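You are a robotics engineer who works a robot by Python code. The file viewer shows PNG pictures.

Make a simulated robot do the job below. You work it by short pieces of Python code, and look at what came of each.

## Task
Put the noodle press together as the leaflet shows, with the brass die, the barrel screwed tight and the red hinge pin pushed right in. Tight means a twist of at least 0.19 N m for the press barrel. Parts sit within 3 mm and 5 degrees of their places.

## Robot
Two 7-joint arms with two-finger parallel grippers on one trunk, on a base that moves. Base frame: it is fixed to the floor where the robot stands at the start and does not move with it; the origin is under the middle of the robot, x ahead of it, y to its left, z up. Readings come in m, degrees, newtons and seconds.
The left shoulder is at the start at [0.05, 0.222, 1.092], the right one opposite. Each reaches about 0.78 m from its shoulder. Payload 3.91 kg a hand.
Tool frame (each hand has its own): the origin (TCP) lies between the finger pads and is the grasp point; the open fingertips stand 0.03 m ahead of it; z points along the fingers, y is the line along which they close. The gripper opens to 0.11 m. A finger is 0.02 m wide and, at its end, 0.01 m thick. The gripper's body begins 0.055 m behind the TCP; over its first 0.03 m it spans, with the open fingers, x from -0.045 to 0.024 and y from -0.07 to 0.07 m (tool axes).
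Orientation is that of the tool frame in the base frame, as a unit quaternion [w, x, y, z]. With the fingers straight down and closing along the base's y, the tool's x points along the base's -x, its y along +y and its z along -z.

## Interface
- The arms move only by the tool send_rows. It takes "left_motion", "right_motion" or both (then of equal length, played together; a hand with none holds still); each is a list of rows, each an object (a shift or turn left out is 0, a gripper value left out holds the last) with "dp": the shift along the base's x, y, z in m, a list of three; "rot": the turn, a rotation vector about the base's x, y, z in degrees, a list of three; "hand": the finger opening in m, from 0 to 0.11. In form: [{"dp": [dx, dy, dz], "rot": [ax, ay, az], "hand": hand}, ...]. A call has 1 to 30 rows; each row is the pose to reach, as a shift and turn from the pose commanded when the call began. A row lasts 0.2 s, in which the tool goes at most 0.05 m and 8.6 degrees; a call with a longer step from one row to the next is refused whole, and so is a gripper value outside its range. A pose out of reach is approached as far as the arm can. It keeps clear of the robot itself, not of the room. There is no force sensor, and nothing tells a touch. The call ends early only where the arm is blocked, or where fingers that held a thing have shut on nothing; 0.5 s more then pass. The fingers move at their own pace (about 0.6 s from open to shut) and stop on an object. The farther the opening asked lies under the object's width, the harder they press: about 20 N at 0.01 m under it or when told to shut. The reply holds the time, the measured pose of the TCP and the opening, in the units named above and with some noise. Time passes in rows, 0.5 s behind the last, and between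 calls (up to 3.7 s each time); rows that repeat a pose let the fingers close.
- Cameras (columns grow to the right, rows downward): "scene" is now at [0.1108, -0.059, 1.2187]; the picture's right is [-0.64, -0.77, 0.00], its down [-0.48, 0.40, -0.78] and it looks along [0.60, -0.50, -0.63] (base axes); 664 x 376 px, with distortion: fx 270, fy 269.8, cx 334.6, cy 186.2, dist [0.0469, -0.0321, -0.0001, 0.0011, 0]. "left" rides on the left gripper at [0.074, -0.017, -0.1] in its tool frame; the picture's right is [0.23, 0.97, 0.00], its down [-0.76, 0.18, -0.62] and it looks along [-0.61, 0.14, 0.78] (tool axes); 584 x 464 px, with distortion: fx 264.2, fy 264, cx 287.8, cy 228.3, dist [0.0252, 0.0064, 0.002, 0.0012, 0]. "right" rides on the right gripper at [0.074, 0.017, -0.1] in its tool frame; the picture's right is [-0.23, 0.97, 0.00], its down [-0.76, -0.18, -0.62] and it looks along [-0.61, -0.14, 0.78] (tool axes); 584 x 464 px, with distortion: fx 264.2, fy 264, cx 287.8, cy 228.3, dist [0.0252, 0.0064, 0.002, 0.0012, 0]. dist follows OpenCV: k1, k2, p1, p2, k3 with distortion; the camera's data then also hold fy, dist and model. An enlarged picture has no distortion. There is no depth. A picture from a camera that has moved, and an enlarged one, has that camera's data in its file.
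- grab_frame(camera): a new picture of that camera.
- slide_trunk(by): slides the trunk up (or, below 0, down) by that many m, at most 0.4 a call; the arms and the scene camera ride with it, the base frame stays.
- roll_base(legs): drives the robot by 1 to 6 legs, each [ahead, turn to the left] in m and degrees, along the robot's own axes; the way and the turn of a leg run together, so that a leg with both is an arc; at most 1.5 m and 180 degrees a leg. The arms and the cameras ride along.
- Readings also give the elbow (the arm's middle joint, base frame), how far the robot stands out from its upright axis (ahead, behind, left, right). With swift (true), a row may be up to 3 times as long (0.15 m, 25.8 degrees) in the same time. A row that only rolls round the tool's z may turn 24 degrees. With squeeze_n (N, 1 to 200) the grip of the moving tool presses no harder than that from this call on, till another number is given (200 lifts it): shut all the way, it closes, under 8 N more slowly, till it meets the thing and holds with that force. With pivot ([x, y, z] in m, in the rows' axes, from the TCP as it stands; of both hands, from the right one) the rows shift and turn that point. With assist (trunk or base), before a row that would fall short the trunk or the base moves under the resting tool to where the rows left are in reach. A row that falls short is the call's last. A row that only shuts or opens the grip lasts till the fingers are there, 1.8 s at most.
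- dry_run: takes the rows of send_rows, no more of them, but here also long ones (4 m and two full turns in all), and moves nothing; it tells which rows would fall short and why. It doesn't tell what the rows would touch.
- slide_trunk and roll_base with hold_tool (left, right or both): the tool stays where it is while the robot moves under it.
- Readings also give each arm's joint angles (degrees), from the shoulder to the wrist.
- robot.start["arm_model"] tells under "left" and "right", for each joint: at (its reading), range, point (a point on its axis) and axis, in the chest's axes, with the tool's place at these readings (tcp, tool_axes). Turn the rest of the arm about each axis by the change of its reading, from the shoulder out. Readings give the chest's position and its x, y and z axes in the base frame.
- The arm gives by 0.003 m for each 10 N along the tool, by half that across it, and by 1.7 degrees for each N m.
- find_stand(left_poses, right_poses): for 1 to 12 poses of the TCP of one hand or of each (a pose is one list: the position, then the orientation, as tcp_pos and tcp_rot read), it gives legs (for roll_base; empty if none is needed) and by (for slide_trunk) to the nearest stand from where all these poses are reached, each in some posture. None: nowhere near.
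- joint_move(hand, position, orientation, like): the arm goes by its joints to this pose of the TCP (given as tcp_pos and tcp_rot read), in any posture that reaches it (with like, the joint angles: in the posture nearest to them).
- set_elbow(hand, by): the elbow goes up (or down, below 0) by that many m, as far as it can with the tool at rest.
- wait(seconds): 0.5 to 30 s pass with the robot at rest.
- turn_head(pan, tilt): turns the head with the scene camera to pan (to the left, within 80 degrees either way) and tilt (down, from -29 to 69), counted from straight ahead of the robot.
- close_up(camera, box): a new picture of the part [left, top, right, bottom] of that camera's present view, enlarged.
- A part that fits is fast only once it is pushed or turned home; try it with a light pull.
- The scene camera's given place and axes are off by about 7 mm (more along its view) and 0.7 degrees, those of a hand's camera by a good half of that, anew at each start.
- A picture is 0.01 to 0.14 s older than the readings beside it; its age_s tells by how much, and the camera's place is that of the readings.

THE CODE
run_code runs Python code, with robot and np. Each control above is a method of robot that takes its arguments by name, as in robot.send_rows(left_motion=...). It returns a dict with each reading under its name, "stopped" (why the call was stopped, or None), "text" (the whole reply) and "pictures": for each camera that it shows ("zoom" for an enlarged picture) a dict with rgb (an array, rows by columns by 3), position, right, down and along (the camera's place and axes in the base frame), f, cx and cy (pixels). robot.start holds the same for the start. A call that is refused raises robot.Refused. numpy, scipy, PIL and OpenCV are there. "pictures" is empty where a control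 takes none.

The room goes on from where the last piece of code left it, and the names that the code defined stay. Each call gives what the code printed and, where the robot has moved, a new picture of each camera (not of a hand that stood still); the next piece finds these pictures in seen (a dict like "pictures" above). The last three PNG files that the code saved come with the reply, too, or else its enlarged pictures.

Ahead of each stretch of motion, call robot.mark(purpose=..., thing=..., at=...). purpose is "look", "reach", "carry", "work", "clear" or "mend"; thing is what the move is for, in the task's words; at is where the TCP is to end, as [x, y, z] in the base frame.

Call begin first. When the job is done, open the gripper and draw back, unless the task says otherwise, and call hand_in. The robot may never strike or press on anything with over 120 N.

Request:
begin()

```text
The code runs in /workdir/runs/start0.
t: 0.0
left_tcp_pos: [0.4579, -0.0106, 1.0258]
left_tcp_rot: [0.0, -0.001, 1.0, 0.001]
left_grip_width: 0.1099
left_joint angles: [110.6, 8.3, -95.5, 75.8, -69.7, 92.7, -112.9]
left_elbow: [0.3292, 0.2442, 1.1998]
right_tcp_pos: [0.0554, -0.4775, 1.0683]
right_tcp_rot: [0.0, 0.001, 1.0, 0.0]
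right_grip_width: 0.11
right_joint angles: [120.9, 13.7, 58.6, 125.3, 52.7, 89.5, 32.7]
right_elbow: [0.2882, -0.3102, 1.2477]
trunk travel left (down, up): [-0.334, 0.148]
robot x, y, heading: [-0.0006, 0.0019, -0.1]
stands out: [0.504, 0.293, 0.307, 0.548]
chest position: [0.0001, -0.0002, 1.0919]
chest axes: [[1.0, 0.0, 0.0], [0.0, 1.0, 0.0], [0.0, 0.0, 1.0]]
head pan, tilt: [-39.8, 38.8]
at 0 s; pictures: scene, right, left
```

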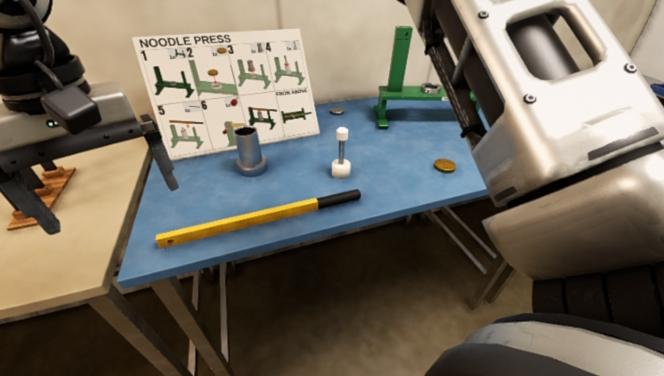

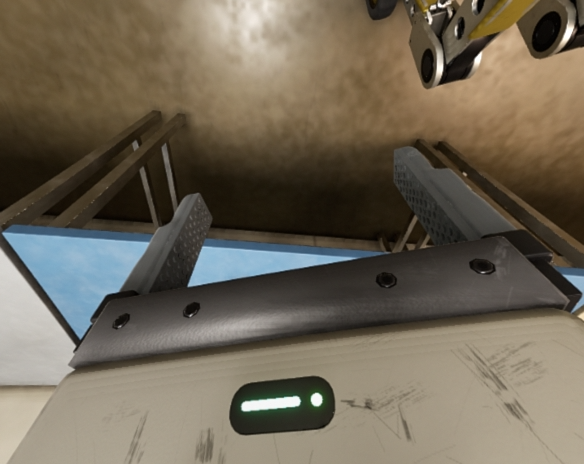

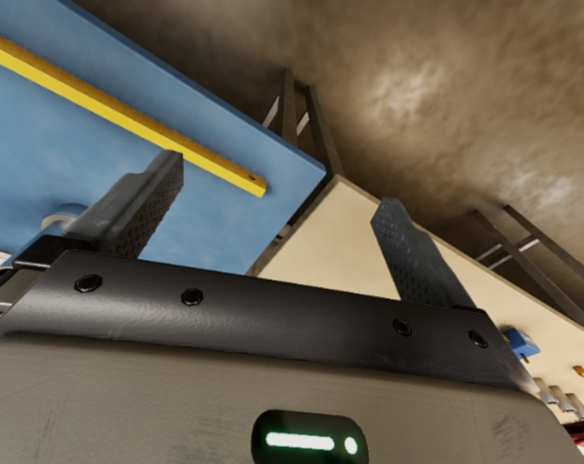

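```python
from PIL import Image
import json
print(robot.start.keys())
print(robot.start['arm_model'])
def save(p,name):
    Image.fromarray(np.asarray(p['rgb']).astype(np.uint8)).save(name)
r=robot.close_up(camera='scene',box=[125,20,330,165])
print(r['text']); p=r['pictures']['zoom']; print({k:v for k,v in p.items() if k!='rgb'}, p['rgb'].shape)
save(p,'a.png')
r=robot.close_up(camera='scene',box=[135,40,235,105]);save(r['pictures']['zoom'],'b.png')
r=robot.close_up(camera='scene',box=[220,35,320,100]);save(r['pictures']['zoom'],'c.png')
```

```text
dict_keys(['stopped', 'text', 't', 'left_tcp_pos', 'left_tcp_rot', 'left_grip_width', 'left_joint angles', 'left_elbow', 'right_tcp_pos', 'right_tcp_rot', 'right_grip_width', 'right_joint angles', 'right_elbow', 'trunk travel left (down, up)', 'robot x, y, heading', 'stands out', 'chest position', 'chest axes', 'head pan, tilt', 'pictures', 'arm_model'])
{'left': {'at': [110.59, 8.32, -95.5, 75.82, -69.68, 92.7, -112.95], 'range': [[-66.0, 170.0], [-23.0, 147.0], [-147.0, 147.0], [2.0, 144.0], [-164.0, 164.0], [-115.0, 115.0], [-172.0, 172.0]], 'point': [[0.05, 0.1578, 0.0], [0.05, 0.2222, 0.0], [0.1327, 0.2352, 0.0311], [0.329, 0.2456, 0.1028], [0.3821, 0.1685, 0.1141], [0.4586, -0.0116, 0.1233], [0.4586, -0.0116, 0.0683]], 'axis': [[0.0, -1.0, 0.0], [-0.3516, 0.0, 0.9361], [-0.9263, -0.1447, -0.3479], [0.337, 0.0948, -0.9367], [-0.3903, 0.9195, -0.0473], [0.9205, 0.3907, 0.0001], [-0.0001, 0.0001, 1.0]], 'slides': [False, False, False, False, False, False, False], 'tcp': [0.4586, -0.0116, -0.0667], 'tool_axes': [[-1.0, -0.0009, -0.0001], [-0.0009, 1.0, -0.0001], [0.0001, -0.0001, -1.0]]}, 'right': {'at': [120.92, 13.7, 58.57, 125.28, 52.71, 89.54, 32.68], 'range': [[-66.0, 170.0], [-23.0, 147.0], [-147.0, 147.0], [2.0, 144.0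], [-164.0, 164.0], [-115.0, 115.0], [-172.0, 172.0]], 'point': [[0.05, -0.1578, 0.0], [0.05, -0.2222, 0.0], [0.1244, -0.2434, 0.0446], [0.2892, -0.3093, 0.1554], [0.2202, -0.3725, 0.1668], [0.0553, -0.4782, 0.1653], [0.0553, -0.4783, 0.1103]], 'axis': [[0.0, -1.0, 0.0], [0.5139, 0.0, -0.8579], [0.8335, -0.2368, 0.4992], [0.3325, -0.5067, -0.7954], [-0.8417, -0.54, -0.0079], [0.54, -0.8417, 0.0002], [0.0001, -0.0002, -1.0]], 'slides': [False, False, False, False, False, False, False], 'tcp': [0.0553, -0.4783, -0.0247], 'tool_axes': [[-1.0, 0.0, -0.0001], [0.0, 1.0, -0.0002], [0.0001, -0.0002, -1.0]]}}
2.63 times; it has an f, cx and cy of its own
{'position': array([ 0.1108, -0.059 ,  1.2187]), 'right': array([-0.64  , -0.7684,  0.    ]), 'down': array([-0.4817,  0.4012, -0.7791]), 'along': array([ 0.5987, -0.4986, -0.6268]), 'f': 710.1, 'cx': 610.1, 'cy': 431.7, 'age_s': 0.112} (377, 664, 3)
at 0 s; pictures: a.png, b.png, c.png
```

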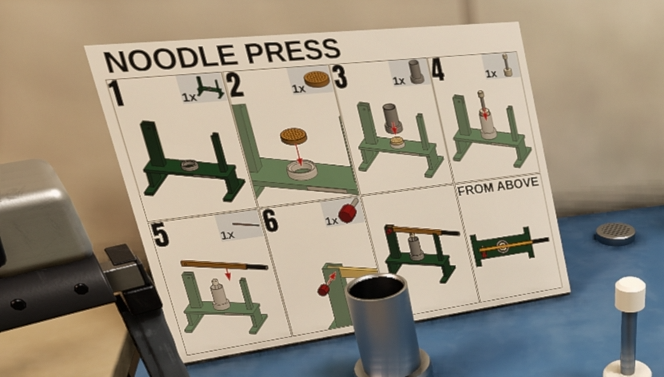

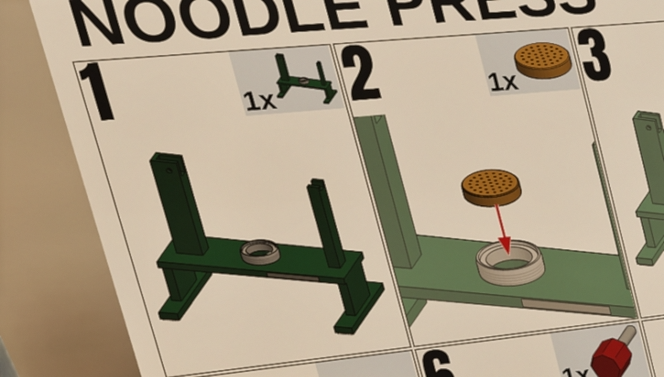

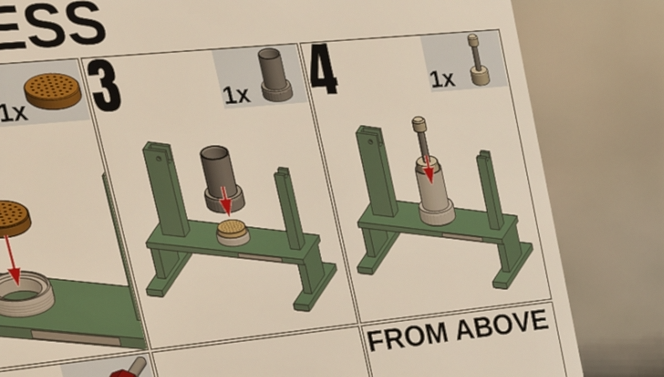

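```python
def zoom(box,name,cam='scene'):
    r=robot.close_up(camera=cam,box=[int(v) for v in box]);p=r['pictures']['zoom'];save(p,name);return p
z=zoom([155,98,245,160],'a.png')
z=zoom([235,88,320,140],'b.png')
z=zoom([350,15,500,140],'c.png')
```

```text
at 0 s; pictures: a.png, b.png, c.png
```

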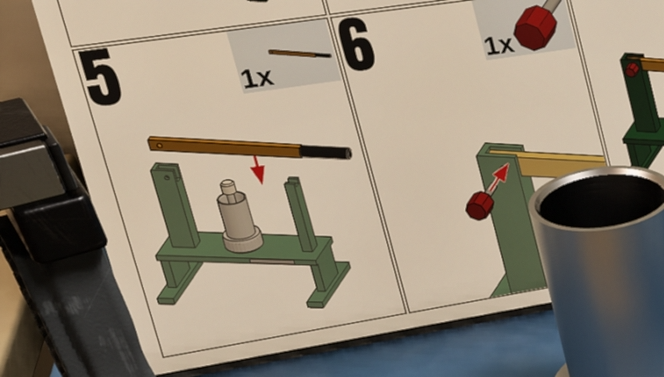

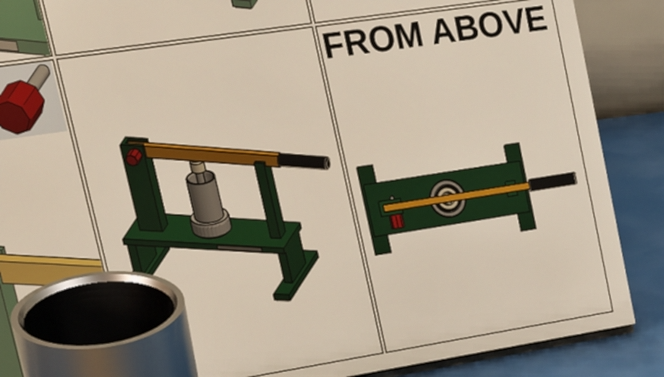

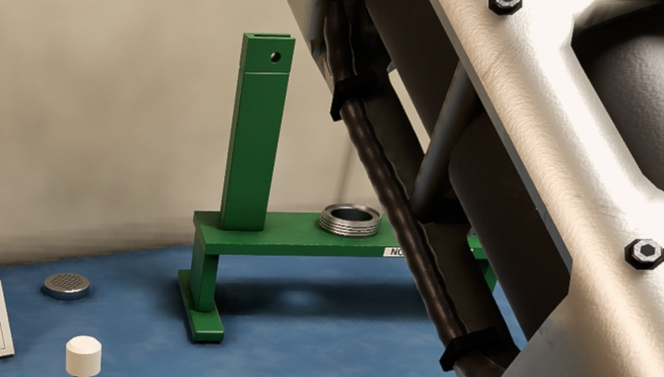

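```python
import cv2
from scipy.spatial.transform import Rotation as Rot
np.set_printoptions(precision=4,suppress=True,linewidth=150)
S0=robot.start['pictures']
for k,p in S0.items(): print(k,{a:b for a,b in p.items() if a!='rgb'})
def ray(p,uv):
    u,v=uv
    fx=p['f'];fy=p.get('fy',fx)
    if p.get('dist') is not None:
        K=np.array([[fx,0,p['cx']],[0,fy,p['cy']],[0,0,1]])
        x,y=cv2.undistortPoints(np.array([[[u,v]]],float),K,np.array(p['dist'],float))[0,0]
    else: x,y=(u-p['cx'])/fx,(v-p['cy'])/fy
    d=x*np.array(p['right'])+y*np.array(p['down'])+np.array(p['along'])
    return np.array(p['position'],float),d/np.linalg.norm(d)
def onz(p,uv,z):
    o,d=ray(p,uv);return o+d*(z-o[2])/d[2]
def proj(p,X):
    X=np.atleast_2d(np.array(X,float))-np.array(p['position'])
    c=np.stack([X@np.array(p['right']),X@np.array(p['down']),X@np.array(p['along'])],1)
    fx=p['f'];fy=p.get('fy',fx)
    K=np.array([[fx,0,p['cx']],[0,fy,p['cy']],[0,0,1]])
    d=np.array(p['dist'],float) if p.get('dist') is not None else np.zeros(5)
    return cv2.projectPoints(c,np.zeros(3),np.zeros(3),K,d)[0][:,0,:].squeeze()
def tri(*obs):
    A=np.zeros((3,3));b=np.zeros(3);R=[ray(p,uv) for p,uv in obs]
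    for o,d in R:
        M=np.eye(3)-np.outer(d,d);A+=M;b+=M@o
    X=np.linalg.solve(A,b)
    return X,[float(np.linalg.norm(np.cross(X-o,d))) for o,d in R]
zA=zoom([140,180,270,260],'a.png')
zB=zoom([200,140,360,230],'b.png','left')
zC=zoom([220,110,370,215],'c.png')
```

```text
scene {'position': array([ 0.1108, -0.059 ,  1.2187]), 'right': array([-0.64  , -0.7684,  0.    ]), 'down': array([-0.4817,  0.4012, -0.7791]), 'along': array([ 0.5987, -0.4986, -0.6268]), 'f': 270.0, 'cx': 334.6, 'cy': 186.2, 'fy': 269.8, 'dist': array([ 0.0469, -0.0321, -0.0001,  0.0011,  0.    ]), 'model': 'radial', 'age_s': 0.112}
right {'position': array([-0.0176, -0.4622,  1.1675]), 'right': array([ 0.2269,  0.9739, -0.0008]), 'down': array([ 0.7619, -0.1769,  0.6231]), 'along': array([ 0.6067, -0.142 , -0.7821]), 'f': 264.2, 'cx': 287.8, 'cy': 228.3, 'fy': 264.0, 'dist': array([0.0252, 0.0064, 0.002 , 0.0012, 0.    ]), 'model': 'radial', 'age_s': 0.134}
left {'position': array([ 0.3856, -0.029 ,  1.1261]), 'right': array([-0.228 ,  0.9736, -0.0005]), 'down': array([0.7608, 0.1786, 0.624 ]), 'along': array([ 0.6076,  0.1419, -0.7815]), 'f': 264.2, 'cx': 287.8, 'cy': 228.3, 'fy': 264.0, 'dist': array([0.0252, 0.0064, 0.002 , 0.0012, 0.    ]), 'model': 'radial', 'age_s': 0.135}
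at 0 s; pictures: a.png, b.png, c.png
```

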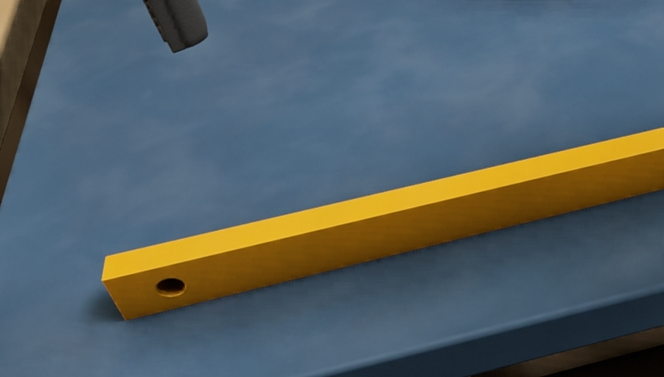

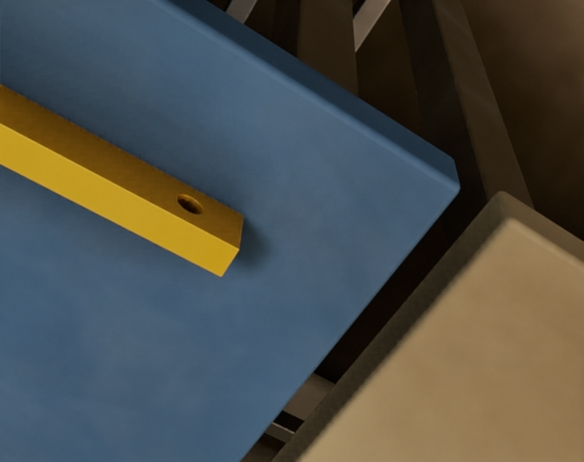

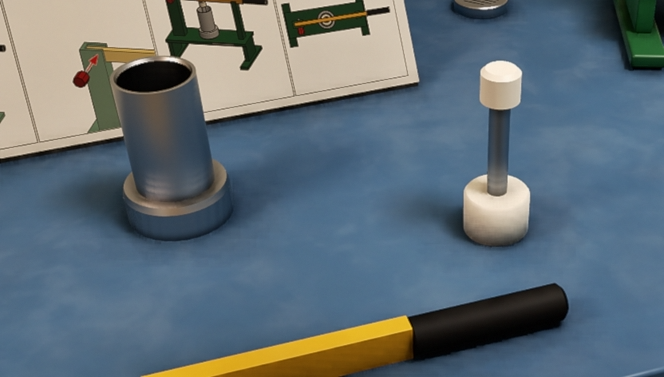

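```python
for n,a,b in [('hole',(171,287),(190,204)),('topnear',(102,281),(239,250)),('topfar',(106,256),(221,276)),('bot',(125,320),(244,217))]:
    print(n,tri((zA,a),(zB,b)))
zD=zoom([100,250,170,300],'a.png')
zE=zoom([410,140,500,200],'b.png')
```

```text
hole (array([ 0.5453, -0.0371,  0.834 ]), [0.00035512178893029665, 0.00035512178893028044])
topnear (array([ 0.5524, -0.0185,  0.8451]), [0.00047755756485843415, 0.000477557564858408])
topfar (array([ 0.5628, -0.0228,  0.8468]), [0.0005626000205098034, 0.0005626000205097965])
bot (array([ 0.5522, -0.0182,  0.8226]), [0.0004089389528256894, 0.000408938952825695])
at 0 s; pictures: a.png, b.png
```

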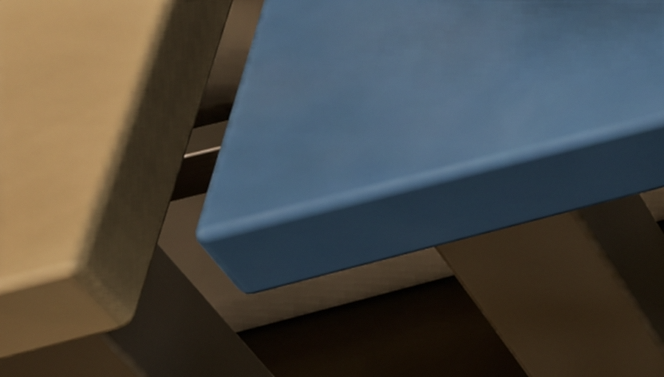

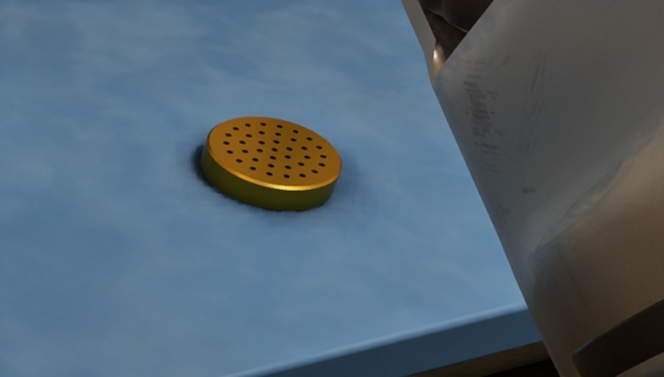

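```python
print('corner',tri((zD,(200,239)),(zB,(459,186))))
ZT=0.822
sc=S0['scene']
for n,uv,z in [('corner',(117,281),ZT),('front edge R',(485,191),ZT),('left edge back',(155,160),ZT),('back',(320,104),ZT),('back2',(375,97),ZT),('die',(444,163),ZT+.01),('steel die',(337,110),ZT+.01),('barrel',(252,168),ZT),('plunger',(341,173),ZT),('lever end',(360,194),ZT+.012),('lever joint',(317,203),ZT+.012),('foot',(382,129),ZT),('leaf L',(171,160),ZT),('leaf R',(320,134),ZT),('far right blue',(660,90),ZT)]:
    print(n,onz(sc,uv,z))
rc=S0['right']
for uv in [(4,232),(80,342),(200,247),(390,257),(582,278)]: print(uv,onz(rc,uv,ZT))
```

```text
corner (array([0.5228, 0.0515, 0.8241]), [0.00015174760297301989, 0.00015174760297294112])
corner [0.527 0.052 0.822]
front edge R [ 0.2584 -0.6251  0.822 ]
left edge back [ 0.8763 -0.0821  0.822 ]
back [ 0.9027 -0.6472  0.822 ]
back2 [ 0.819  -0.8558  0.822 ]
die [ 0.3749 -0.6398  0.832 ]
steel die [ 0.8022 -0.6456  0.832 ]
barrel [ 0.6814 -0.2601  0.822 ]
plunger [ 0.5199 -0.4205  0.822 ]
lever end [ 0.4216 -0.3903  0.834 ]
lever joint [ 0.4585 -0.3003  0.834 ]
foot [ 0.6159 -0.6749  0.822 ]
leaf L [ 0.8499 -0.114   0.822 ]
leaf R [ 0.7157 -0.5042  0.822 ]
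far right blue [ 0.1085 -1.8485  0.822 ]
(4, 232) [ 0.1516 -0.9793  0.822 ]
(80, 342) [ 0.4817 -1.1038  0.822 ]
(200, 247) [ 0.2563 -0.6857  0.822 ]
(390, 257) [ 0.3573 -0.3591  0.822 ]
(582, 278) [ 0.489  -0.0166  0.822 ]
at 0 s; pictures: none, as the robot has not moved
```

```python
zF=z
for n,uv,h in [('foot near L',(196,343),0),('foot near R',(223,341),0),('foot far top',(178,270),0.012),('leg L',(195,309),0.012),('leg R',(213,309),0.012)]:
    print(n,onz(zF,uv,ZT+h))
for h in (0.07,0.08,0.09,0.10):
    print(h,[ (n,onz(zF,uv,ZT+h)[:2].round(3).tolist()) for n,uv in [('plat nearL',(205,243)),('plat farL',(194,212)),('near',(390,247)),('postL',(221,230)),('postR',(264,231)),('ring',(349,226)),('R',(483,249))]])
print(robot.find_stand(right_poses=[[0.375,-0.64,0.84,0,0,1,0],[0.53,-0.8,0.95,0,0,1,0],[0.52,-0.42,0.9,0,0,1,0],[0.68,-0.26,0.9,0,0,1,0]])['text'])
print(robot.find_stand(right_poses=[[0.375,-0.64,0.84,0,0,1,0],[0.53,-0.8,0.95,0,0,1,0],[0.52,-0.42,0.9,0,0,1,0]])['text'])
```

```text
Traceback (most recent call last):
  File "code6", line 4, in <module>
    print(n,onz(zF,uv,ZT+h))
            ~~~^^^^^^^^^^^^
  File "code3", line 17, in onz
    o,d=ray(p,uv);return o+d*(z-o[2])/d[2]
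        ~~~^^^^^^
  File "code3", line 9, in ray
    fx=p['f'];fy=p.get('fy',fx)
       ~^^^^^
TypeError: 'float' object is not subscriptable
at 0 s; pictures: none, as the robot has not moved
```

```python
zF=robot.close_up(camera='scene',box=[350,15,500,140])['pictures']['zoom']
for n,uv,h in [('foot near L',(196,343),0),('foot near R',(223,341),0),('foot far top',(178,270),0.012),('leg L',(195,309),0.012),('leg R',(213,309),0.012)]:
    print(n,onz(zF,uv,ZT+h))
for h in (0.07,0.08,0.09,0.10):
    print(h,[ (n,onz(zF,uv,ZT+h)[:2].round(3).tolist()) for n,uv in [('plat nearL',(205,243)),('plat farL',(194,212)),('near',(390,247)),('postL',(221,230)),('postR',(264,231)),('ring',(349,226)),('R',(483,249))]])
print(robot.find_stand(right_poses=[[0.375,-0.64,0.84,0,0,1,0],[0.53,-0.8,0.95,0,0,1,0],[0.52,-0.42,0.9,0,0,1,0],[0.68,-0.26,0.9,0,0,1,0]])['text'])
print(robot.find_stand(right_poses=[[0.375,-0.64,0.84,0,0,1,0],[0.53,-0.8,0.95,0,0,1,0],[0.52,-0.42,0.9,0,0,1,0]])['text'])
zF1=zoom([370,20,450,66],'a.png')
zF2=zoom([368,75,468,132],'b.png')
```

```text
foot near L [ 0.6193 -0.6659  0.822 ]
foot near R [ 0.6043 -0.6908  0.822 ]
foot far top [ 0.7454 -0.7688  0.834 ]
leg L [ 0.6591 -0.7053  0.834 ]
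leg R [ 0.6466 -0.7203  0.834 ]
0.07 [('plat nearL', [0.682, -0.737]), ('plat farL', [0.757, -0.801]), ('near', [0.549, -0.88]), ('postL', [0.698, -0.78]), ('postR', [0.665, -0.815]), ('ring', [0.614, -0.9]), ('R', [0.482, -0.951])]
0.08 [('plat nearL', [0.665, -0.717]), ('plat farL', [0.738, -0.778]), ('near', [0.535, -0.855]), ('postL', [0.68, -0.758]), ('postR', [0.648, -0.791]), ('ring', [0.599, -0.875]), ('R', [0.471, -0.923])]
0.09 [('plat nearL', [0.647, -0.696]), ('plat farL', [0.718, -0.755]), ('near', [0.522, -0.83]), ('postL', [0.662, -0.736]), ('postR', [0.631, -0.768]), ('ring', [0.583, -0.849]), ('R', [0.46, -0.896])]
0.1 [('plat nearL', [0.63, -0.675]), ('plat farL', [0.698, -0.733]), ('near', [0.508, -0.805]), ('postL', [0.644, -0.714]), ('postR', [0.614, -0.745]), ('ring', [0.568, -0.823]), ('R', [0.448, -0.869])]
legs: [[0.0, -56.3], [0.2704, 0.0], [0.0, 71.3]]
by: 0.0
legs: [[0.0, -45.0], [0.3182, 0.0], [0.0, 45.0]]
by: 0.0
at 0 s; pictures: scene, a.png, b.png
```

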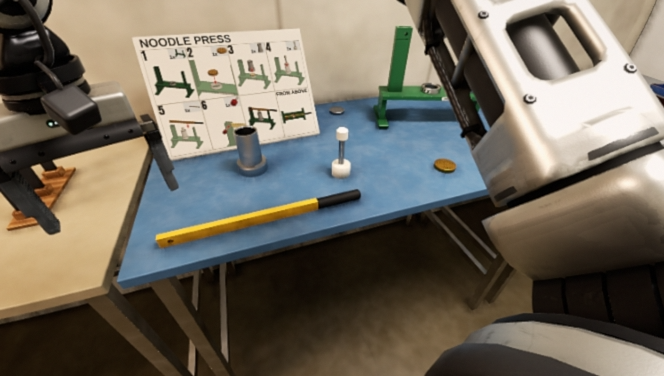

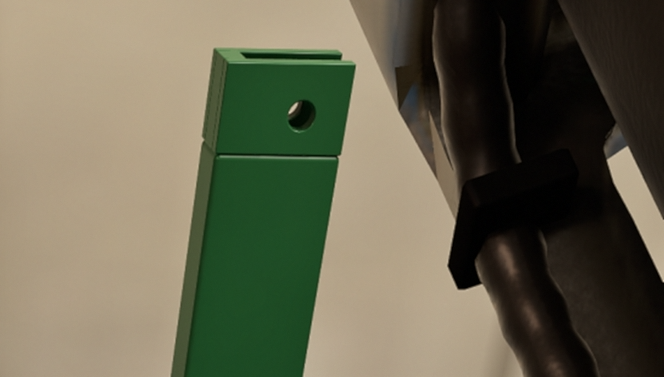

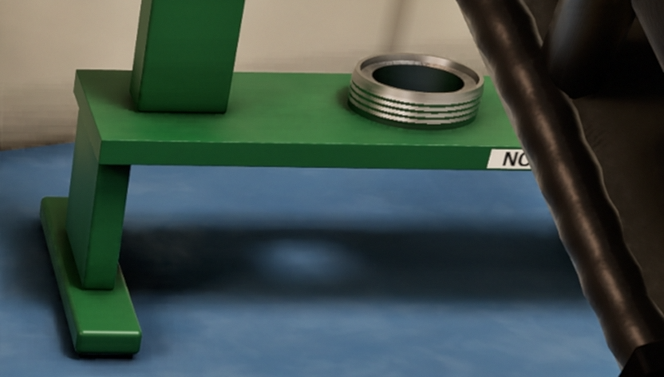

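```python
z1=zoom([350,0,584,130],'a.png','right')
z2=zoom([0,90,584,330],'b.png','right')
z3=zoom([80,180,520,376],'c.png')
```

```text
at 0 s; pictures: a.png, b.png, c.png
```

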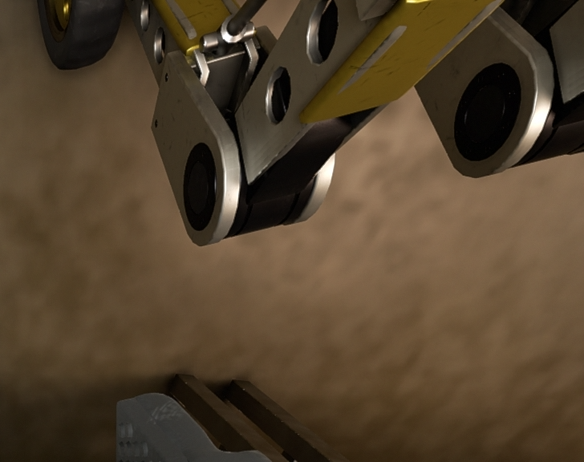

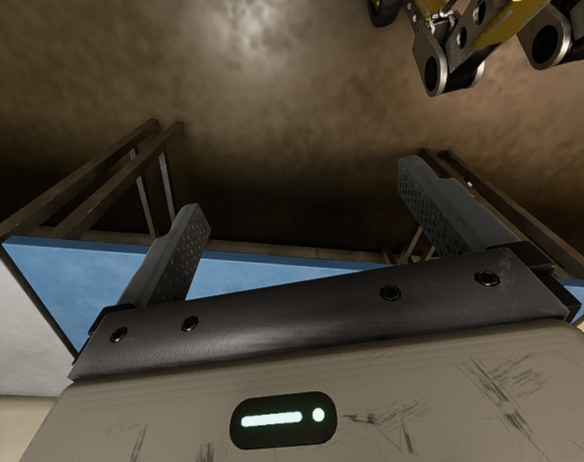

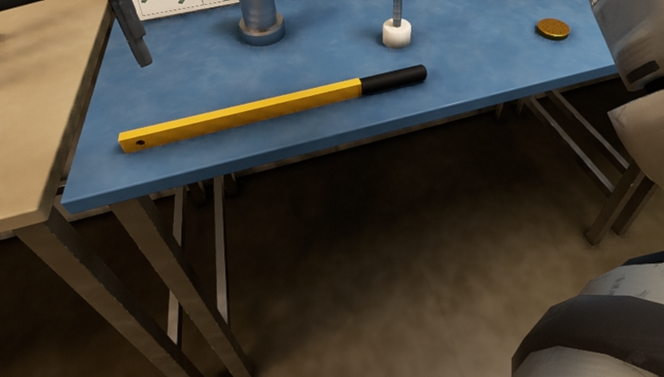

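```python
LOG=[]
def rec(r):
    global last
    last=r
    return r
robot.mark(purpose='look',thing='room between the robot and the table',at=robot.start['right_tcp_pos'].tolist() if hasattr(robot.start['right_tcp_pos'],'tolist') else robot.start['right_tcp_pos'])
r=rec(robot.turn_head(pan=-25,tilt=69));print(r['text'])
print({k:v for k,v in r['pictures'].get('scene',{}).items() if k!='rgb'})
```

```text
t: 1.4
left_tcp_pos: [0.4579, -0.0106, 1.0258]
left_tcp_rot: [0.0, -0.001, 1.0, 0.001]
left_grip_width: 0.1099
left_joint angles: [110.6, 8.3, -95.5, 75.8, -69.7, 92.7, -112.9]
left_elbow: [0.3292, 0.2442, 1.1998]
right_tcp_pos: [0.0554, -0.4775, 1.0684]
right_tcp_rot: [0.0, 0.001, 1.0, 0.0]
right_grip_width: 0.11
right_joint angles: [120.9, 13.7, 58.6, 125.3, 52.7, 89.5, 32.7]
right_elbow: [0.2882, -0.3102, 1.2477]
trunk travel left (down, up): [-0.334, 0.148]
robot x, y, heading: [-0.0006, 0.0019, -0.1]
stands out: [0.504, 0.293, 0.307, 0.548]
chest position: [0.0001, -0.0002, 1.0919]
chest axes: [[1.0, 0.0, 0.0], [0.0, 1.0, 0.0], [0.0, 0.0, 1.0]]
head pan, tilt: [-25.0, 68.7]
{}
at 1 s; pictures: scene
```

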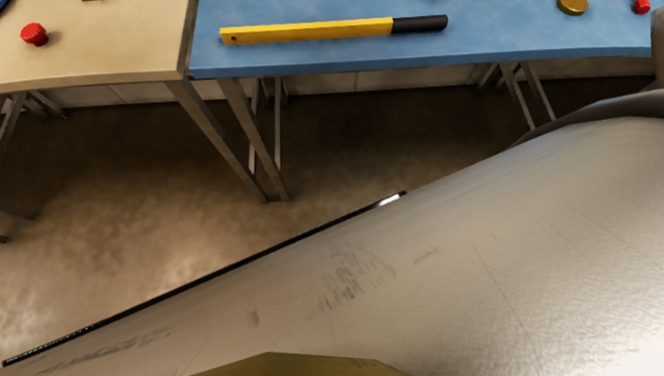

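```python
s1=seen['scene'];print({k:v for k,v in s1.items() if k!='rgb'})
z1=zoom([545,0,664,60],'a.png')
z2=zoom([0,0,110,66],'b.png')
print(onz(s1,(640,6),ZT+.01),onz(s1,(573,4),ZT+.01),onz(s1,(35,35),ZT+.01))
for uv in [(405,192),(3,362)]:
    for zz in (1.15,1.1,1.05,1.0): print(uv,onz(s1,uv,zz))
for uv in [(265,200),(287,198)]: print(onz(s1,uv,0))
for uv in [(156,113),(182,116),(418,141),(440,143)]: print(onz(rc,uv,0))
```

```text
{'position': array([ 0.0934, -0.025 ,  1.1783]), 'right': array([-0.4229, -0.9062,  0.    ]), 'down': array([-0.8443,  0.394 , -0.3631]), 'along': array([ 0.329 , -0.1536, -0.9317]), 'f': 270.0, 'cx': 334.6, 'cy': 186.2, 'fy': 269.8, 'dist': array([ 0.0469, -0.0321, -0.0001,  0.0011,  0.    ]), 'model': 'radial', 'age_s': 0.132}
[ 0.3038 -0.7624  0.832 ] [ 0.3565 -0.6307  0.832 ] [0.7033 0.2796 0.832 ]
(405, 192) [ 0.0995 -0.0365  1.15  ]
(405, 192) [ 0.1102 -0.0567  1.1   ]
(405, 192) [ 0.1209 -0.077   1.05  ]
(405, 192) [ 0.1316 -0.0972  1.    ]
(3, 362) [0.1005 0.0059 1.15  ]
(3, 362) [0.1131 0.0606 1.1   ]
(3, 362) [0.1257 0.1152 1.05  ]
(3, 362) [0.1383 0.1699 1.    ]
[0.5828 0.0985 0.    ]
[0.5493 0.0039 0.    ]
[ 0.1645 -1.0696  0.    ]
[ 0.1989 -0.9702 -0.    ]
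[0.5351 0.0005 0.    ]
[0.5671 0.0948 0.    ]
at 1 s; pictures: a.png, b.png
```

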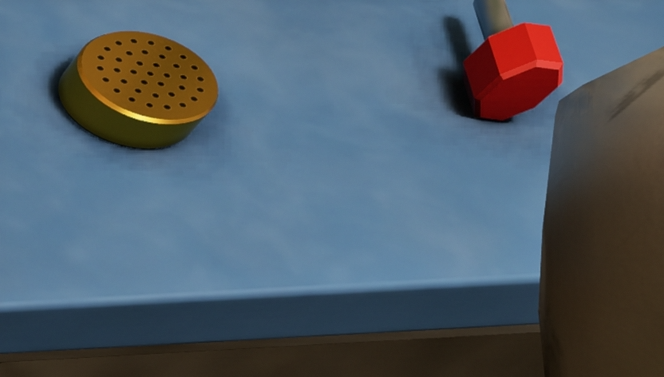

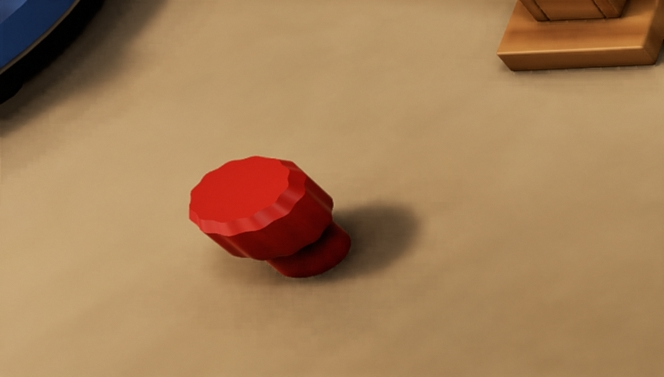

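```python
from scipy.optimize import least_squares
AM=robot.start['arm_model']
def fk(h,q):
    m=AM[h];Rr=np.eye(3);t=np.zeros(3);pts=[]
    for i in range(7):
        a=np.array(m['axis'][i]);a=a/np.linalg.norm(a);p=np.array(m['point'][i])
        pts.append(Rr@p+t)
        Ri=Rot.from_rotvec(a*np.radians(q[i]-m['at'][i])).as_matrix()
        t=Rr@(p-Ri@p)+t;Rr=Rr@Ri
    return Rr@np.array(m['tcp'])+t,Rr@np.array(m['tool_axes']).T,np.array(pts)
R0=np.diag([-1.,1,-1])
def Rz(a):return Rot.from_euler('z',a,degrees=True).as_matrix()
def down(yaw,tilt=0):return Rz(yaw)@Rot.from_euler('y',-tilt,degrees=True).as_matrix()@R0
def q2R(q):return Rot.from_quat([q[1],q[2],q[3],q[0]]).as_matrix()
def R2q(R):
    q=Rot.from_matrix(R).as_quat();return [q[3],q[0],q[1],q[2]]
def ik(h,p,R,q0):
    lo,hi=np.array(AM[h]['range']).T
    def f(q):
        P,Q,_=fk(h,q)
        return np.r_[(P-p)*1000,np.degrees(Rot.from_matrix(Q@R.T).as_rotvec())*5,(q-q0)*0.003]
    s=least_squares(f,np.clip(q0,lo+1,hi-1),bounds=(lo,hi));return s.x,np.linalg.norm(s.fun[:6])
for base,hd in [((0.18,-0.29,1.19),0),((0.17,-0.27,1.19),0),((0.2,-0.25,1.19),-5)]:
    print(base,hd,'t',(base[0]-.525)*.94-(base[1]-.052)*.34)
    q=np.array(AM['right']['at'])
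    for n,p,y in [('predie',(0.37,-0.635,0.98),-43),('die',(0.37,-0.635,0.855),-43),('ring hi',(0.59,-0.86,1.0),-43),('ring',(0.59,-0.86,0.955),-43),('barrel',(0.68,-0.26,0.915),0),('plunger',(0.52,-0.42,0.93),-20),('ring top',(0.59,-0.86,1.13),-43),('lever',(0.49,-0.2,0.855),-110),('lever2',(0.55,-0.9,1.1),-133),('pin',(0.31,-0.765,0.855),-43),('hole',(0.65,-0.755,1.09),-43)]:
        q,e=ik('right',Rz(-hd)@(np.array(p)-base),down(y-hd),q)
        print('  ',n,q.round(0),round(e,2),fk('right',q)[2][3].round(2))
```

```text
(0.18, -0.29, 1.19) 0 t -0.20802000000000004
   predie [127. -15. 125. 144.  80.  49. 110.] 26.62 [ 0.29 -0.16  0.17]
   die [ 98. -13. 138. 140. 124.  56.  88.] 0.0 [ 0.34 -0.17  0.02]
   ring hi [ 97.  10.  99.  71.  80.  83. 144.] 0.0 [ 0.34 -0.29  0.03]
   ring [ 93.  10. 102.  70.  83.  79. 143.] 0.0 [ 0.34 -0.3   0.01]
   barrel [ 90. -23. 147.  28.  50.  75. 172.] 131.03 [ 0.33 -0.12 -0.01]
   plunger [122. -23. 147. 118.  79.  56. 125.] 139.32 [ 0.29 -0.12  0.13]
   ring top [122.  13. 108.  64.  51.  84. 153.] 0.0 [ 0.3  -0.31  0.15]
   lever [ 99. -23. 147. 127. 115.  76. 172.] 334.77 [ 0.33 -0.12  0.03]
   lever2 [120.  10. 101. 110.  90.  64. 172.] 179.74 [ 0.3  -0.29  0.14]
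   pin [ 83.  11. 120. 126. 114.  71.  80.] 0.0 [ 0.33 -0.3  -0.04]
   hole [101.  -7.  88.  73.  81.  96. 155.] 0.0 [ 0.34 -0.21  0.06]
(0.17, -0.27, 1.19) 0 t -0.22421999999999992
   predie [126. -14. 122. 144.  82.  50. 106.] 9.29 [ 0.29 -0.17  0.16]
   die [ 99.  -9. 136. 137. 120.  54.  89.] 0.0 [ 0.34 -0.19  0.03]
   ring hi [ 97.  15. 100.  62.  79.  83. 147.] 0.0 [ 0.33 -0.32  0.03]
   ring [ 92.  15. 103.  62.  81.  79. 147.] 0.0 [ 0.33 -0.32  0.01]
   barrel [ 92. -23. 147.  31.  49.  74. 172.] 116.2 [ 0.33 -0.12 -0.01]
   plunger [122. -23. 147. 116.  77.  54. 128.] 121.35 [ 0.29 -0.12  0.13]
   ring top [121.  18. 109.  55.  49.  86. 157.] 0.0 [ 0.29 -0.33  0.14]
   lever [ 99. -23. 147. 126. 116.  75. 172.] 318.44 [ 0.33 -0.12  0.03]
   lever2 [128.  13. 109. 109.  90.  50. 172.] 187.26 [ 0.28 -0.31  0.17]
   pin [ 97.  21. 124. 121. 105.  55.  78.] 0.0 [ 0.32 -0.34  0.02]
   hole [106.  -2.  96.  66.  73.  91. 159.] 0.0 [ 0.34 -0.23  0.08]
(0.2, -0.25, 1.19) -5 t -0.20282
   predie [125. -14. 121. 144.  83.  51. 100.] 5.41 [ 0.3  -0.17  0.16]
   die [ 99.  -9. 136. 136. 119.  54.  85.] 0.0 [ 0.34 -0.19  0.03]
   ring hi [ 97.  13. 100.  60.  79.  83. 146.] 0.0 [ 0.33 -0.31  0.03]
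   ring [ 92.  13. 103.  60.  81.  79. 146.] 0.0 [ 0.33 -0.31  0.01]
   barrel [ 88. -23. 147.  22.  47.  78. 172.] 134.06 [ 0.33 -0.12 -0.03]
   plunger [123. -23. 147. 121.  81.  54. 117.] 130.57 [ 0.29 -0.12  0.14]
   ring top [119.  16. 109.  53.  51.  87. 155.] 0.0 [ 0.3  -0.32  0.13]
   lever [100. -23. 147. 128. 112.  75. 172.] 318.29 [ 0.33 -0.12  0.03]
   lever2 [119.  10. 103. 105.  90.  64. 172.] 185.18 [ 0.31 -0.29  0.14]
   pin [ 87.  14. 119. 119. 108.  67.  81.] 0.0 [ 0.33 -0.31 -0.03]
   hole [102.  -4.  91.  66.  79.  95. 156.] 0.0 [ 0.34 -0.22  0.06]
at 1 s; pictures: none, as the robot has not moved
```

```python
def iksw(h,p,R,sw,q0=None):
    # sw: elbow swivel, 0 = straight down, 90 = level outside
    lo,hi=np.array(AM[h]['range']).T
    S=np.array(AM[h]['point'][1]);W=p-R[:,2]*0.19;u=(W-S)/np.linalg.norm(W-S)
    dn=np.array([0,0,-1.])+u*u[2];dn/=np.linalg.norm(dn);out=np.cross(dn,u)*(1 if h=='right' else -1)
    tgt=dn*np.cos(np.radians(sw))+out*np.sin(np.radians(sw))
    def f(q):
        P,Q,pts=fk(h,q);e=pts[3]-S;e=e-u*(e@u);e/=np.linalg.norm(e)
        return np.r_[(P-p)*1000,np.degrees(Rot.from_matrix(Q@R.T).as_rotvec())*5,(e-tgt)*3]
    best=None
    for s0 in ([q0] if q0 is not None else [])+[[40,50,-30,70,-60,80,0],[40,50,-30,70,-60,80,-100],[80,50,-70,70,-80,80,80]]:
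        s=least_squares(f,np.clip(s0,lo+1,hi-1),bounds=(lo,hi),max_nfev=60)
        if best is None or s.cost<best.cost-1e-3:best=s
        if best.cost<1e-3:break
    return best.x,np.linalg.norm(best.fun[:6])
for base,hd in [((0.18,-0.28,1.22),0)]:
    q=None
    for n,p,y in [('predie',(0.37,-0.635,0.95),-43),('die',(0.37,-0.635,0.855),-43),('ring hi',(0.59,-0.86,1.0),-43),('ring',(0.59,-0.86,0.955),-43),('barrel',(0.68,-0.26,0.915),0),('plunger',(0.52,-0.42,0.93),-20),('ring top',(0.59,-0.86,1.13),-43),('lever',(0.49,-0.2,0.855),70),('lever2',(0.55,-0.9,1.1),47),('pin',(0.31,-0.765,0.855),-43),('hole',(0.65,-0.755,1.09),-43)]:
      for sw in (45,75):
        q,e=iksw('right',Rz(-hd)@(np.array(p)-base),down(y-hd),sw)
        print('  ',n,sw,q.round(0),round(e,2),fk('right',q)[2][3].round(2))
print(onz(zF,(243,39),1.08),onz(zF,(243,39),1.1),onz(zF,(243,39),1.12))
```

```text
predie 45 [ 140.  136. -144.  144. -120.  110. -117.] 8.7 [-0.07 -0.44 -0.17]
   predie 75 [ 123.  122. -137.  144. -113.   94. -109.] 8.7 [-0.07 -0.48 -0.09]
   die 45 [ 101.  102. -147.  135. -128.   62.  -93.] 0.08 [ 0.   -0.52 -0.03]
   die 75 [ 101.  102. -147.  135. -128.   62.  -93.] 0.05 [ 0.   -0.52 -0.03]
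   ring hi 45 [  35.   58.   -1.   68. -131.  111. -157.] 0.0 [ 0.16 -0.47 -0.12]
   ring hi 75 [  48.   73.  -38.   68. -104.   96. -148.] 0.0 [ 0.13 -0.5  -0.05]
   ring 45 [  30.   55.    1.   66. -133.  105. -158.] 0.01 [ 0.15 -0.47 -0.14]
   ring 75 [  39.   70.  -33.   66. -107.   91. -150.] 0.0 [ 0.13 -0.5  -0.07]
   barrel 45 [  57.   -3.  -57.   61.   44. -100.   50.] 0.0 [ 0.31 -0.19 -0.15]
   barrel 75 [ 72.   2. -83.  61.  71. -87.  58.] 0.0 [ 0.33 -0.21 -0.09]
   plunger 45 [  33.   32.  -46.  122. -129.  115.  -98.] 0.0 [ 0.2  -0.37 -0.21]
   plunger 75 [  59.   44.  -77.  122. -113.   94.  -85.] 0.0 [ 0.25 -0.41 -0.11]
   ring top 45 [  74.   71.  -44.   64. -109.  115. -151.] 0.02 [ 0.16 -0.5  -0.02]
   ring top 75 [  97.   75.  -78.   64.  -97.  107. -149.] 0.0 [ 0.14 -0.5   0.02]
   lever 45 [  42.   -1.  -76.   92. -139.  101. -169.] 0.0 [ 0.25 -0.2  -0.22]
   lever 75 [  63.    1.  -97.   92. -117.   84. -156.] 0.0 [ 0.31 -0.21 -0.14]
   lever2 45 [  49.   74.  -16.   65. -116.  115.  111.] 0.01 [ 0.13 -0.51 -0.04]
   lever2 75 [ 82.  82. -65.  65. -98. 105. 115.] 0.0 [ 0.11 -0.51 -0.  ]
   pin 45 [ 120.  144. -134.  120. -123.   83. -149.] 0.07 [-0.14 -0.41 -0.13]
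   pin 75 [ 114.  140. -134.  120. -120.   78. -146.] 0.04 [-0.14 -0.42 -0.1 ]
   hole 45 [  65.   59.  -37.   73. -113.  115. -134.] 0.01 [ 0.21 -0.47 -0.05]
   hole 75 [  83.   65.  -67.   73.  -98.  105. -131.] 0.0 [ 0.19 -0.49 -0.01]
[ 0.69   -0.7686  1.08  ] [ 0.6065 -0.6663  1.1   ] [ 0.523 -0.564  1.12 ]
at 1 s; pictures: none, as the robot has not moved
```

```python
def iksw(h,p,R,sw,q0=None):
    lo,hi=np.array(AM[h]['range']).T
    S=np.array(AM[h]['point'][1]);W=p-R[:,2]*0.19;u=(W-S)/np.linalg.norm(W-S)
    dn=np.array([0,0,-1.])+u*u[2];dn/=np.linalg.norm(dn);out=np.cross(dn,u)*(1 if h=='right' else -1)
    tgt=dn*np.cos(np.radians(sw))+out*np.sin(np.radians(sw))
    def f(q):
        P,Q,pts=fk(h,q);e=pts[3]-S;e=e-u*(e@u);e/=np.linalg.norm(e)
        return np.r_[(P-p)*1000,np.degrees(Rot.from_matrix(Q@R.T).as_rotvec())*5,(e-tgt)*3]
    best=None
    for s0 in ([q0] if q0 is not None else [])+[[80,30,-80,70,-80,90,0],[80,30,-80,70,-80,90,-120],[80,30,-80,70,-80,90,120]]:
        s=least_squares(f,np.clip(s0,lo+1,hi-1),bounds=(lo,hi),max_nfev=60)
        if best is None or s.cost<best.cost-1e-3:best=s
        if best.cost<1e-3:break
    return best.x,np.linalg.norm(best.fun[:6])
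for base,hd in [((0.075,-0.575,1.21),-43),((0.06,-0.62,1.21),-35)]:
    print(base,hd,'t',(base[0]-.525)*.94-(base[1]-.052)*.34)
    for n,p,y in [('predie',(0.37,-0.635,0.95),-43),('die',(0.37,-0.635,0.855),-43),('ring hi',(0.59,-0.86,1.0),-43),('ring',(0.59,-0.86,0.955),-43),('barrel',(0.68,-0.26,0.915),20),('plunger',(0.52,-0.42,0.93),-20),('ring top',(0.59,-0.86,1.13),-43),('lever',(0.49,-0.2,0.855),70),('lever2',(0.55,-0.9,1.1),47),('lever',(0.49,-0.2,0.855),-110),('lever2',(0.55,-0.9,1.1),-133),('pin',(0.31,-0.765,0.855),-43),('hole',(0.65,-0.755,1.07),-43)]:
      for sw in (75,):
        q,e=iksw('left',Rz(-hd)@(np.array(p)-base),down(y-hd),sw)
        print('  ',n,sw,q.round(0),round(e,2),fk('left',q)[2][3].round(2))
```

```text
(0.075, -0.575, 1.21) -43 t -0.20981999999999998
   predie 75 [  57.   51.  -75.  142. -112.   99.  -93.] 0.0 [ 0.22  0.44 -0.11]
   die 75 [  45.   50.  -84.  133. -130.   88.  -99.] 0.0 [ 0.2   0.44 -0.14]
   ring hi 75 [  80.   20.  -75.   60. -104.   96. -142.] 0.0 [ 0.33  0.3  -0.04]
   ring 75 [  76.   19.  -75.   58. -107.   91. -143.] 0.0 [ 0.33  0.3  -0.07]
   barrel 75 [ 138.  117. -132.   82. -110.   90. -144.] 0.0 [-0.02  0.49 -0.1 ]
   plunger 75 [ 130.  125. -136.  132. -113.   96. -142.] 0.0 [-0.06  0.47 -0.11]
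   ring top 75 [  94.   17.  -73.   55.  -98.  107. -143.] 0.0 [0.34 0.29 0.03]
   lever 75 [ 107.  147. -122.  109. -111.   74.  -98.] 0.02 [-0.18  0.4  -0.08]
   lever2 75 [  91.   10.  -73.   53. -100.  104.  -49.] 0.0 [0.35 0.26 0.01]
   lever 75 [ 107.  147. -122.  109. -111.   74.   82.] 0.02 [-0.18  0.4  -0.08]
   lever2 75 [  91.   10.  -73.   53. -100.  104.  131.] 0.0 [0.35 0.26 0.01]
   pin 75 [  61.   21.  -94.  112. -121.   87.  -87.] 0.0 [ 0.3   0.31 -0.14]
   hole 75 [  85.   38.  -71.   72.  -99.  104. -148.] 0.0 [ 0.29  0.39 -0.01]
(0.06, -0.62, 1.21) -35 t -0.20861999999999994
   predie 75 [  56.   53.  -73.  142. -111.   98. -104.] 0.0 [ 0.21  0.45 -0.11]
   die 75 [  44.   52.  -81.  132. -129.   88. -110.] 0.0 [ 0.19  0.44 -0.14]
   ring hi 75 [  81.   15.  -75.   57. -104.   95. -148.] 0.0 [ 0.34  0.28 -0.04]
   ring 75 [  77.   14.  -76.   55. -107.   91. -149.] 0.0 [ 0.34  0.27 -0.06]
   barrel 75 [ 127.   92. -147.   68.  -83.   71. -149.] 0.07 [ 0.06  0.52 -0.01]
   plunger 75 [ 141.  118. -145.  124. -112.   95. -149.] 0.0 [-0.02  0.49 -0.11]
   ring top 75 [  94.   12.  -72.   51.  -98.  107. -149.] 0.0 [0.34 0.26 0.03]
   lever 75 [ 125.  141. -124.  100. -118.   86. -107.] 0.0 [-0.12  0.42 -0.14]
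   lever2 75 [  91.    6.  -73.   51. -100.  104.  -54.] 0.0 [0.35 0.23 0.01]
   lever 75 [ 125.  140. -124.  100. -118.   86.   73.] 0.03 [-0.12  0.42 -0.13]
   lever2 75 [  91.    6.  -73.   51. -100.  104.  126.] 0.0 [0.35 0.23 0.01]
   pin 75 [  61.   21.  -96.  114. -121.   87.  -93.] 0.0 [ 0.3   0.31 -0.14]
   hole 75 [  86.   32.  -72.   66. -100.  103. -155.] 0.0 [ 0.31  0.36 -0.01]
at 1 s; pictures: none, as the robot has not moved
```

```python
s1z={'dp':z1}
s1z['lever']=robot.close_up(camera='scene',box=[180,5,290,85])['pictures']['zoom']
s1z['handle']=robot.close_up(camera='scene',box=[360,0,470,62])['pictures']['zoom']
robot.mark(purpose='look',thing='the way to the press frame',at=[0.458,-0.011,1.026])
r=rec(robot.turn_head(pan=-80,tilt=30))
```

```text
at 3 s; pictures: scene, 026_zoom.png, 027_zoom.png
```

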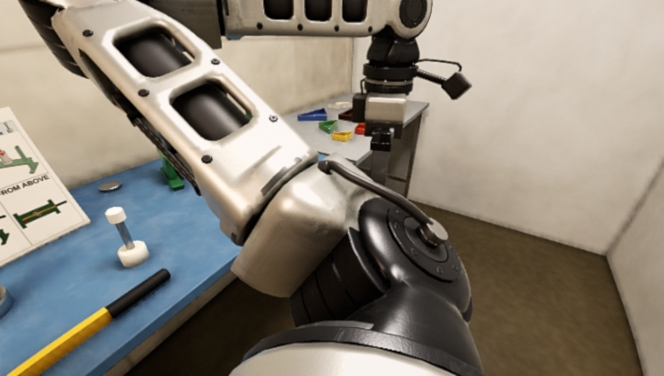

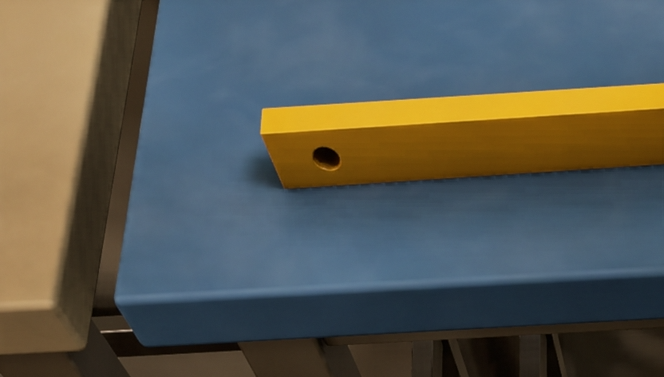

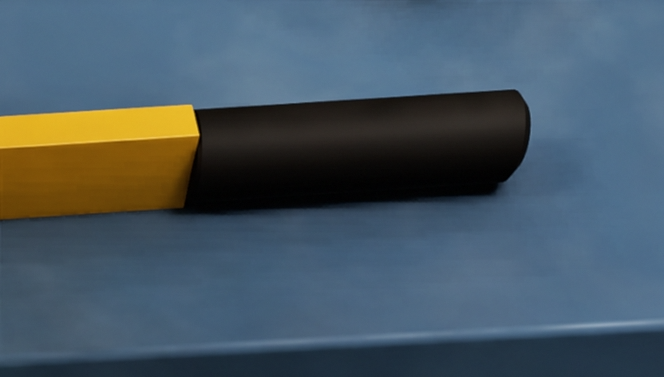

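```python
s2=seen['scene'];print({k:v for k,v in s2.items() if k!='rgb'})
for uv in [(606,256),(642,375),(410,201)]: print(onz(s2,uv,0))
zg=zoom([330,25,490,160],'a.png')
s2z={'grip':zg}
s2z['pl']=zoom([80,175,200,280],'b.png')
def onplane(p,uv,P,n):
    o,d=ray(p,uv);n=np.array(n,float);return o+d*((np.array(P)-o)@n)/(d@n)
```

```text
{'position': array([ 0.0571, -0.096 ,  1.2333]), 'right': array([-0.9846, -0.1749,  0.    ]), 'down': array([-0.0874,  0.4922, -0.8661]), 'along': array([ 0.1514, -0.8527, -0.4999]), 'f': 270.0, 'cx': 334.6, 'cy': 186.2, 'fy': 269.8, 'dist': array([ 0.0469, -0.0321, -0.0001,  0.0011,  0.    ]), 'model': 'radial', 'age_s': 0.108}
[-1.3871 -1.6368  0.    ]
[-1.1048 -0.8714  0.    ]
[-0.2294 -2.0668  0.    ]
at 3 s; pictures: a.png, b.png
```

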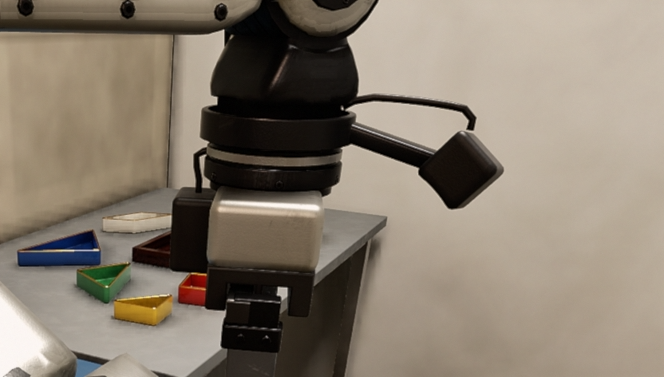

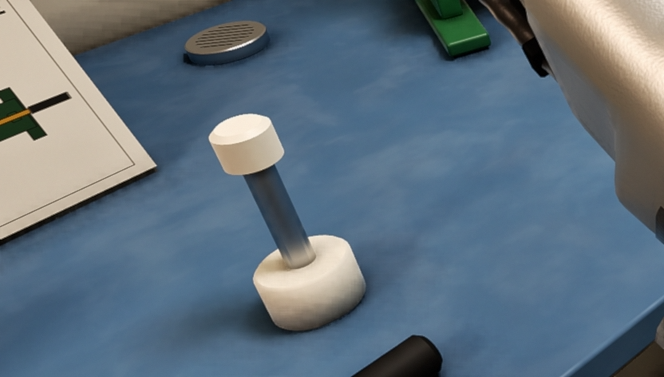

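```python
tc=np.array([0.0554,-0.4783,1.0675])
for n,uv,y in [('cam out',(504,168),-0.45),('cam low',(452,209),-0.45),('cam top',(466,131),-0.461),('lens',(435,190),-.455),('box',(171,270),-0.465),('bodyL',(206,315),-0.41),('bodyR',(311,317),-0.41),('ringL',(201,118),-0.478),('ringR',(355,122),-0.478)]:
    print(n,onplane(zg,uv,[0,y,0],[0,1,0])-tc)
# part sizes
def vert_h(p,uv,xy):
    o,d=ray(p,uv);t=((np.array(xy)-o[:2])@d[:2])/(d[:2]@d[:2]);return o+d*t
def width(p,a,b,X):
    o,d1=ray(p,a);_,d2=ray(p,b);return 2*np.linalg.norm(X-o)*np.sin(np.arccos(d1@d2)/2)
B=onz(zC,(180,211),ZT);print('barrel',B,vert_h(zC,(154,75),B[:2]),width(zC,(112,80),(196,69),B+[0,0,.1]),width(zC,(126,218),(233,203),B))
P=onz(zC,(495,226),ZT);print('plunger',P,vert_h(zC,(501,69),P[:2]),vert_h(zC,(500,100),P[:2]),vert_h(zC,(497,190),P[:2]),width(zC,(480,85),(522,86),P+[0,0,.1]),width(zC,(463,208),(529,208),P+[0,0,.012]))
D=onz(zE,(275,153),ZT+.01);print('die',D,width(zE,(208,141),(342,166),D))
for uv in [(409,315),(414,332)]:print(onz(zC,uv,ZT+.024))
print(onz(zC,(568,301),ZT+.012))
```

```text
cam out [-0.096   0.0283  0.109 ]
cam low [-0.079   0.0283  0.0918]
cam top [-0.0806  0.0173  0.1216]
lens [-0.0716  0.0233  0.0984]
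box [0.0427 0.0133 0.0544]
bodyL [0.0208 0.0683 0.0522]
bodyR [-0.0231  0.0683  0.0541]
ringL [0.0325 0.0003 0.1225]
ringR [-0.0365  0.0003  0.1222]
barrel [ 0.6764 -0.26    0.822 ] [ 0.6753 -0.263   0.9276] 0.05227290845535797 0.07339178272590233
plunger [ 0.5201 -0.4195  0.822 ] [ 0.5187 -0.421   0.9416] [ 0.5189 -0.4209  0.9201] [ 0.5195 -0.4202  0.852 ] 0.026348801412698946 0.04520783245208646
die [ 0.3691 -0.6374  0.832 ] 0.051298624224849605
[ 0.4608 -0.3019  0.846 ]
[ 0.4473 -0.2953  0.846 ]
[ 0.4204 -0.3921  0.834 ]
at 3 s; pictures: none, as the robot has not moved
```

```python
robot.mark(purpose='reach',thing='brass die',at=[0.42,-0.89,1.146])
r=rec(robot.slide_trunk(by=0.12));print(r['stopped'],r['chest position'],r['stands out'])
s3=robot.grab_frame(camera='scene')['pictures']['scene']
l3=robot.grab_frame(camera='left')['pictures']['left']
r=rec(robot.roll_base(legs=[[0,-89],[0.47,0],[0.15,51]]));print(r['text'])
r=rec(robot.turn_head(pan=15,tilt=42))
```

```text
None [-0.0004, -0.0, 1.2115] [0.504, 0.293, 0.307, 0.548]
t: 14.0
left_tcp_pos: [0.4533, -0.8845, 1.146]
left_tcp_rot: [0.0, 0.311, 0.95, 0.0]
left_grip_width: 0.1099
left_joint angles: [110.5, 8.3, -95.4, 75.9, -69.7, 92.7, -112.9]
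left_elbow: [0.5002, -0.6013, 1.315]
right_tcp_pos: [-0.1478, -1.0219, 1.1873]
right_tcp_rot: [0.0, 0.312, 0.95, 0.0]
right_grip_width: 0.11
right_joint angles: [120.9, 13.8, 58.5, 125.3, 52.7, 89.5, 32.6]
right_elbow: [0.1391, -1.0248, 1.3686]
trunk travel left (down, up): [-0.455, 0.028]
robot x, y, heading: [0.0892, -0.6046, -36.4]
stands out: [0.503, 0.293, 0.307, 0.549]
chest position: [0.0901, -0.6045, 1.2126]
chest axes: [[0.8061, -0.5918, 0.0004], [0.5918, 0.8061, 0.0003], [-0.0005, 0.0, 1.0]]
head pan, tilt: [-79.9, 30.0]
at 16 s; pictures: scene, right, left
```

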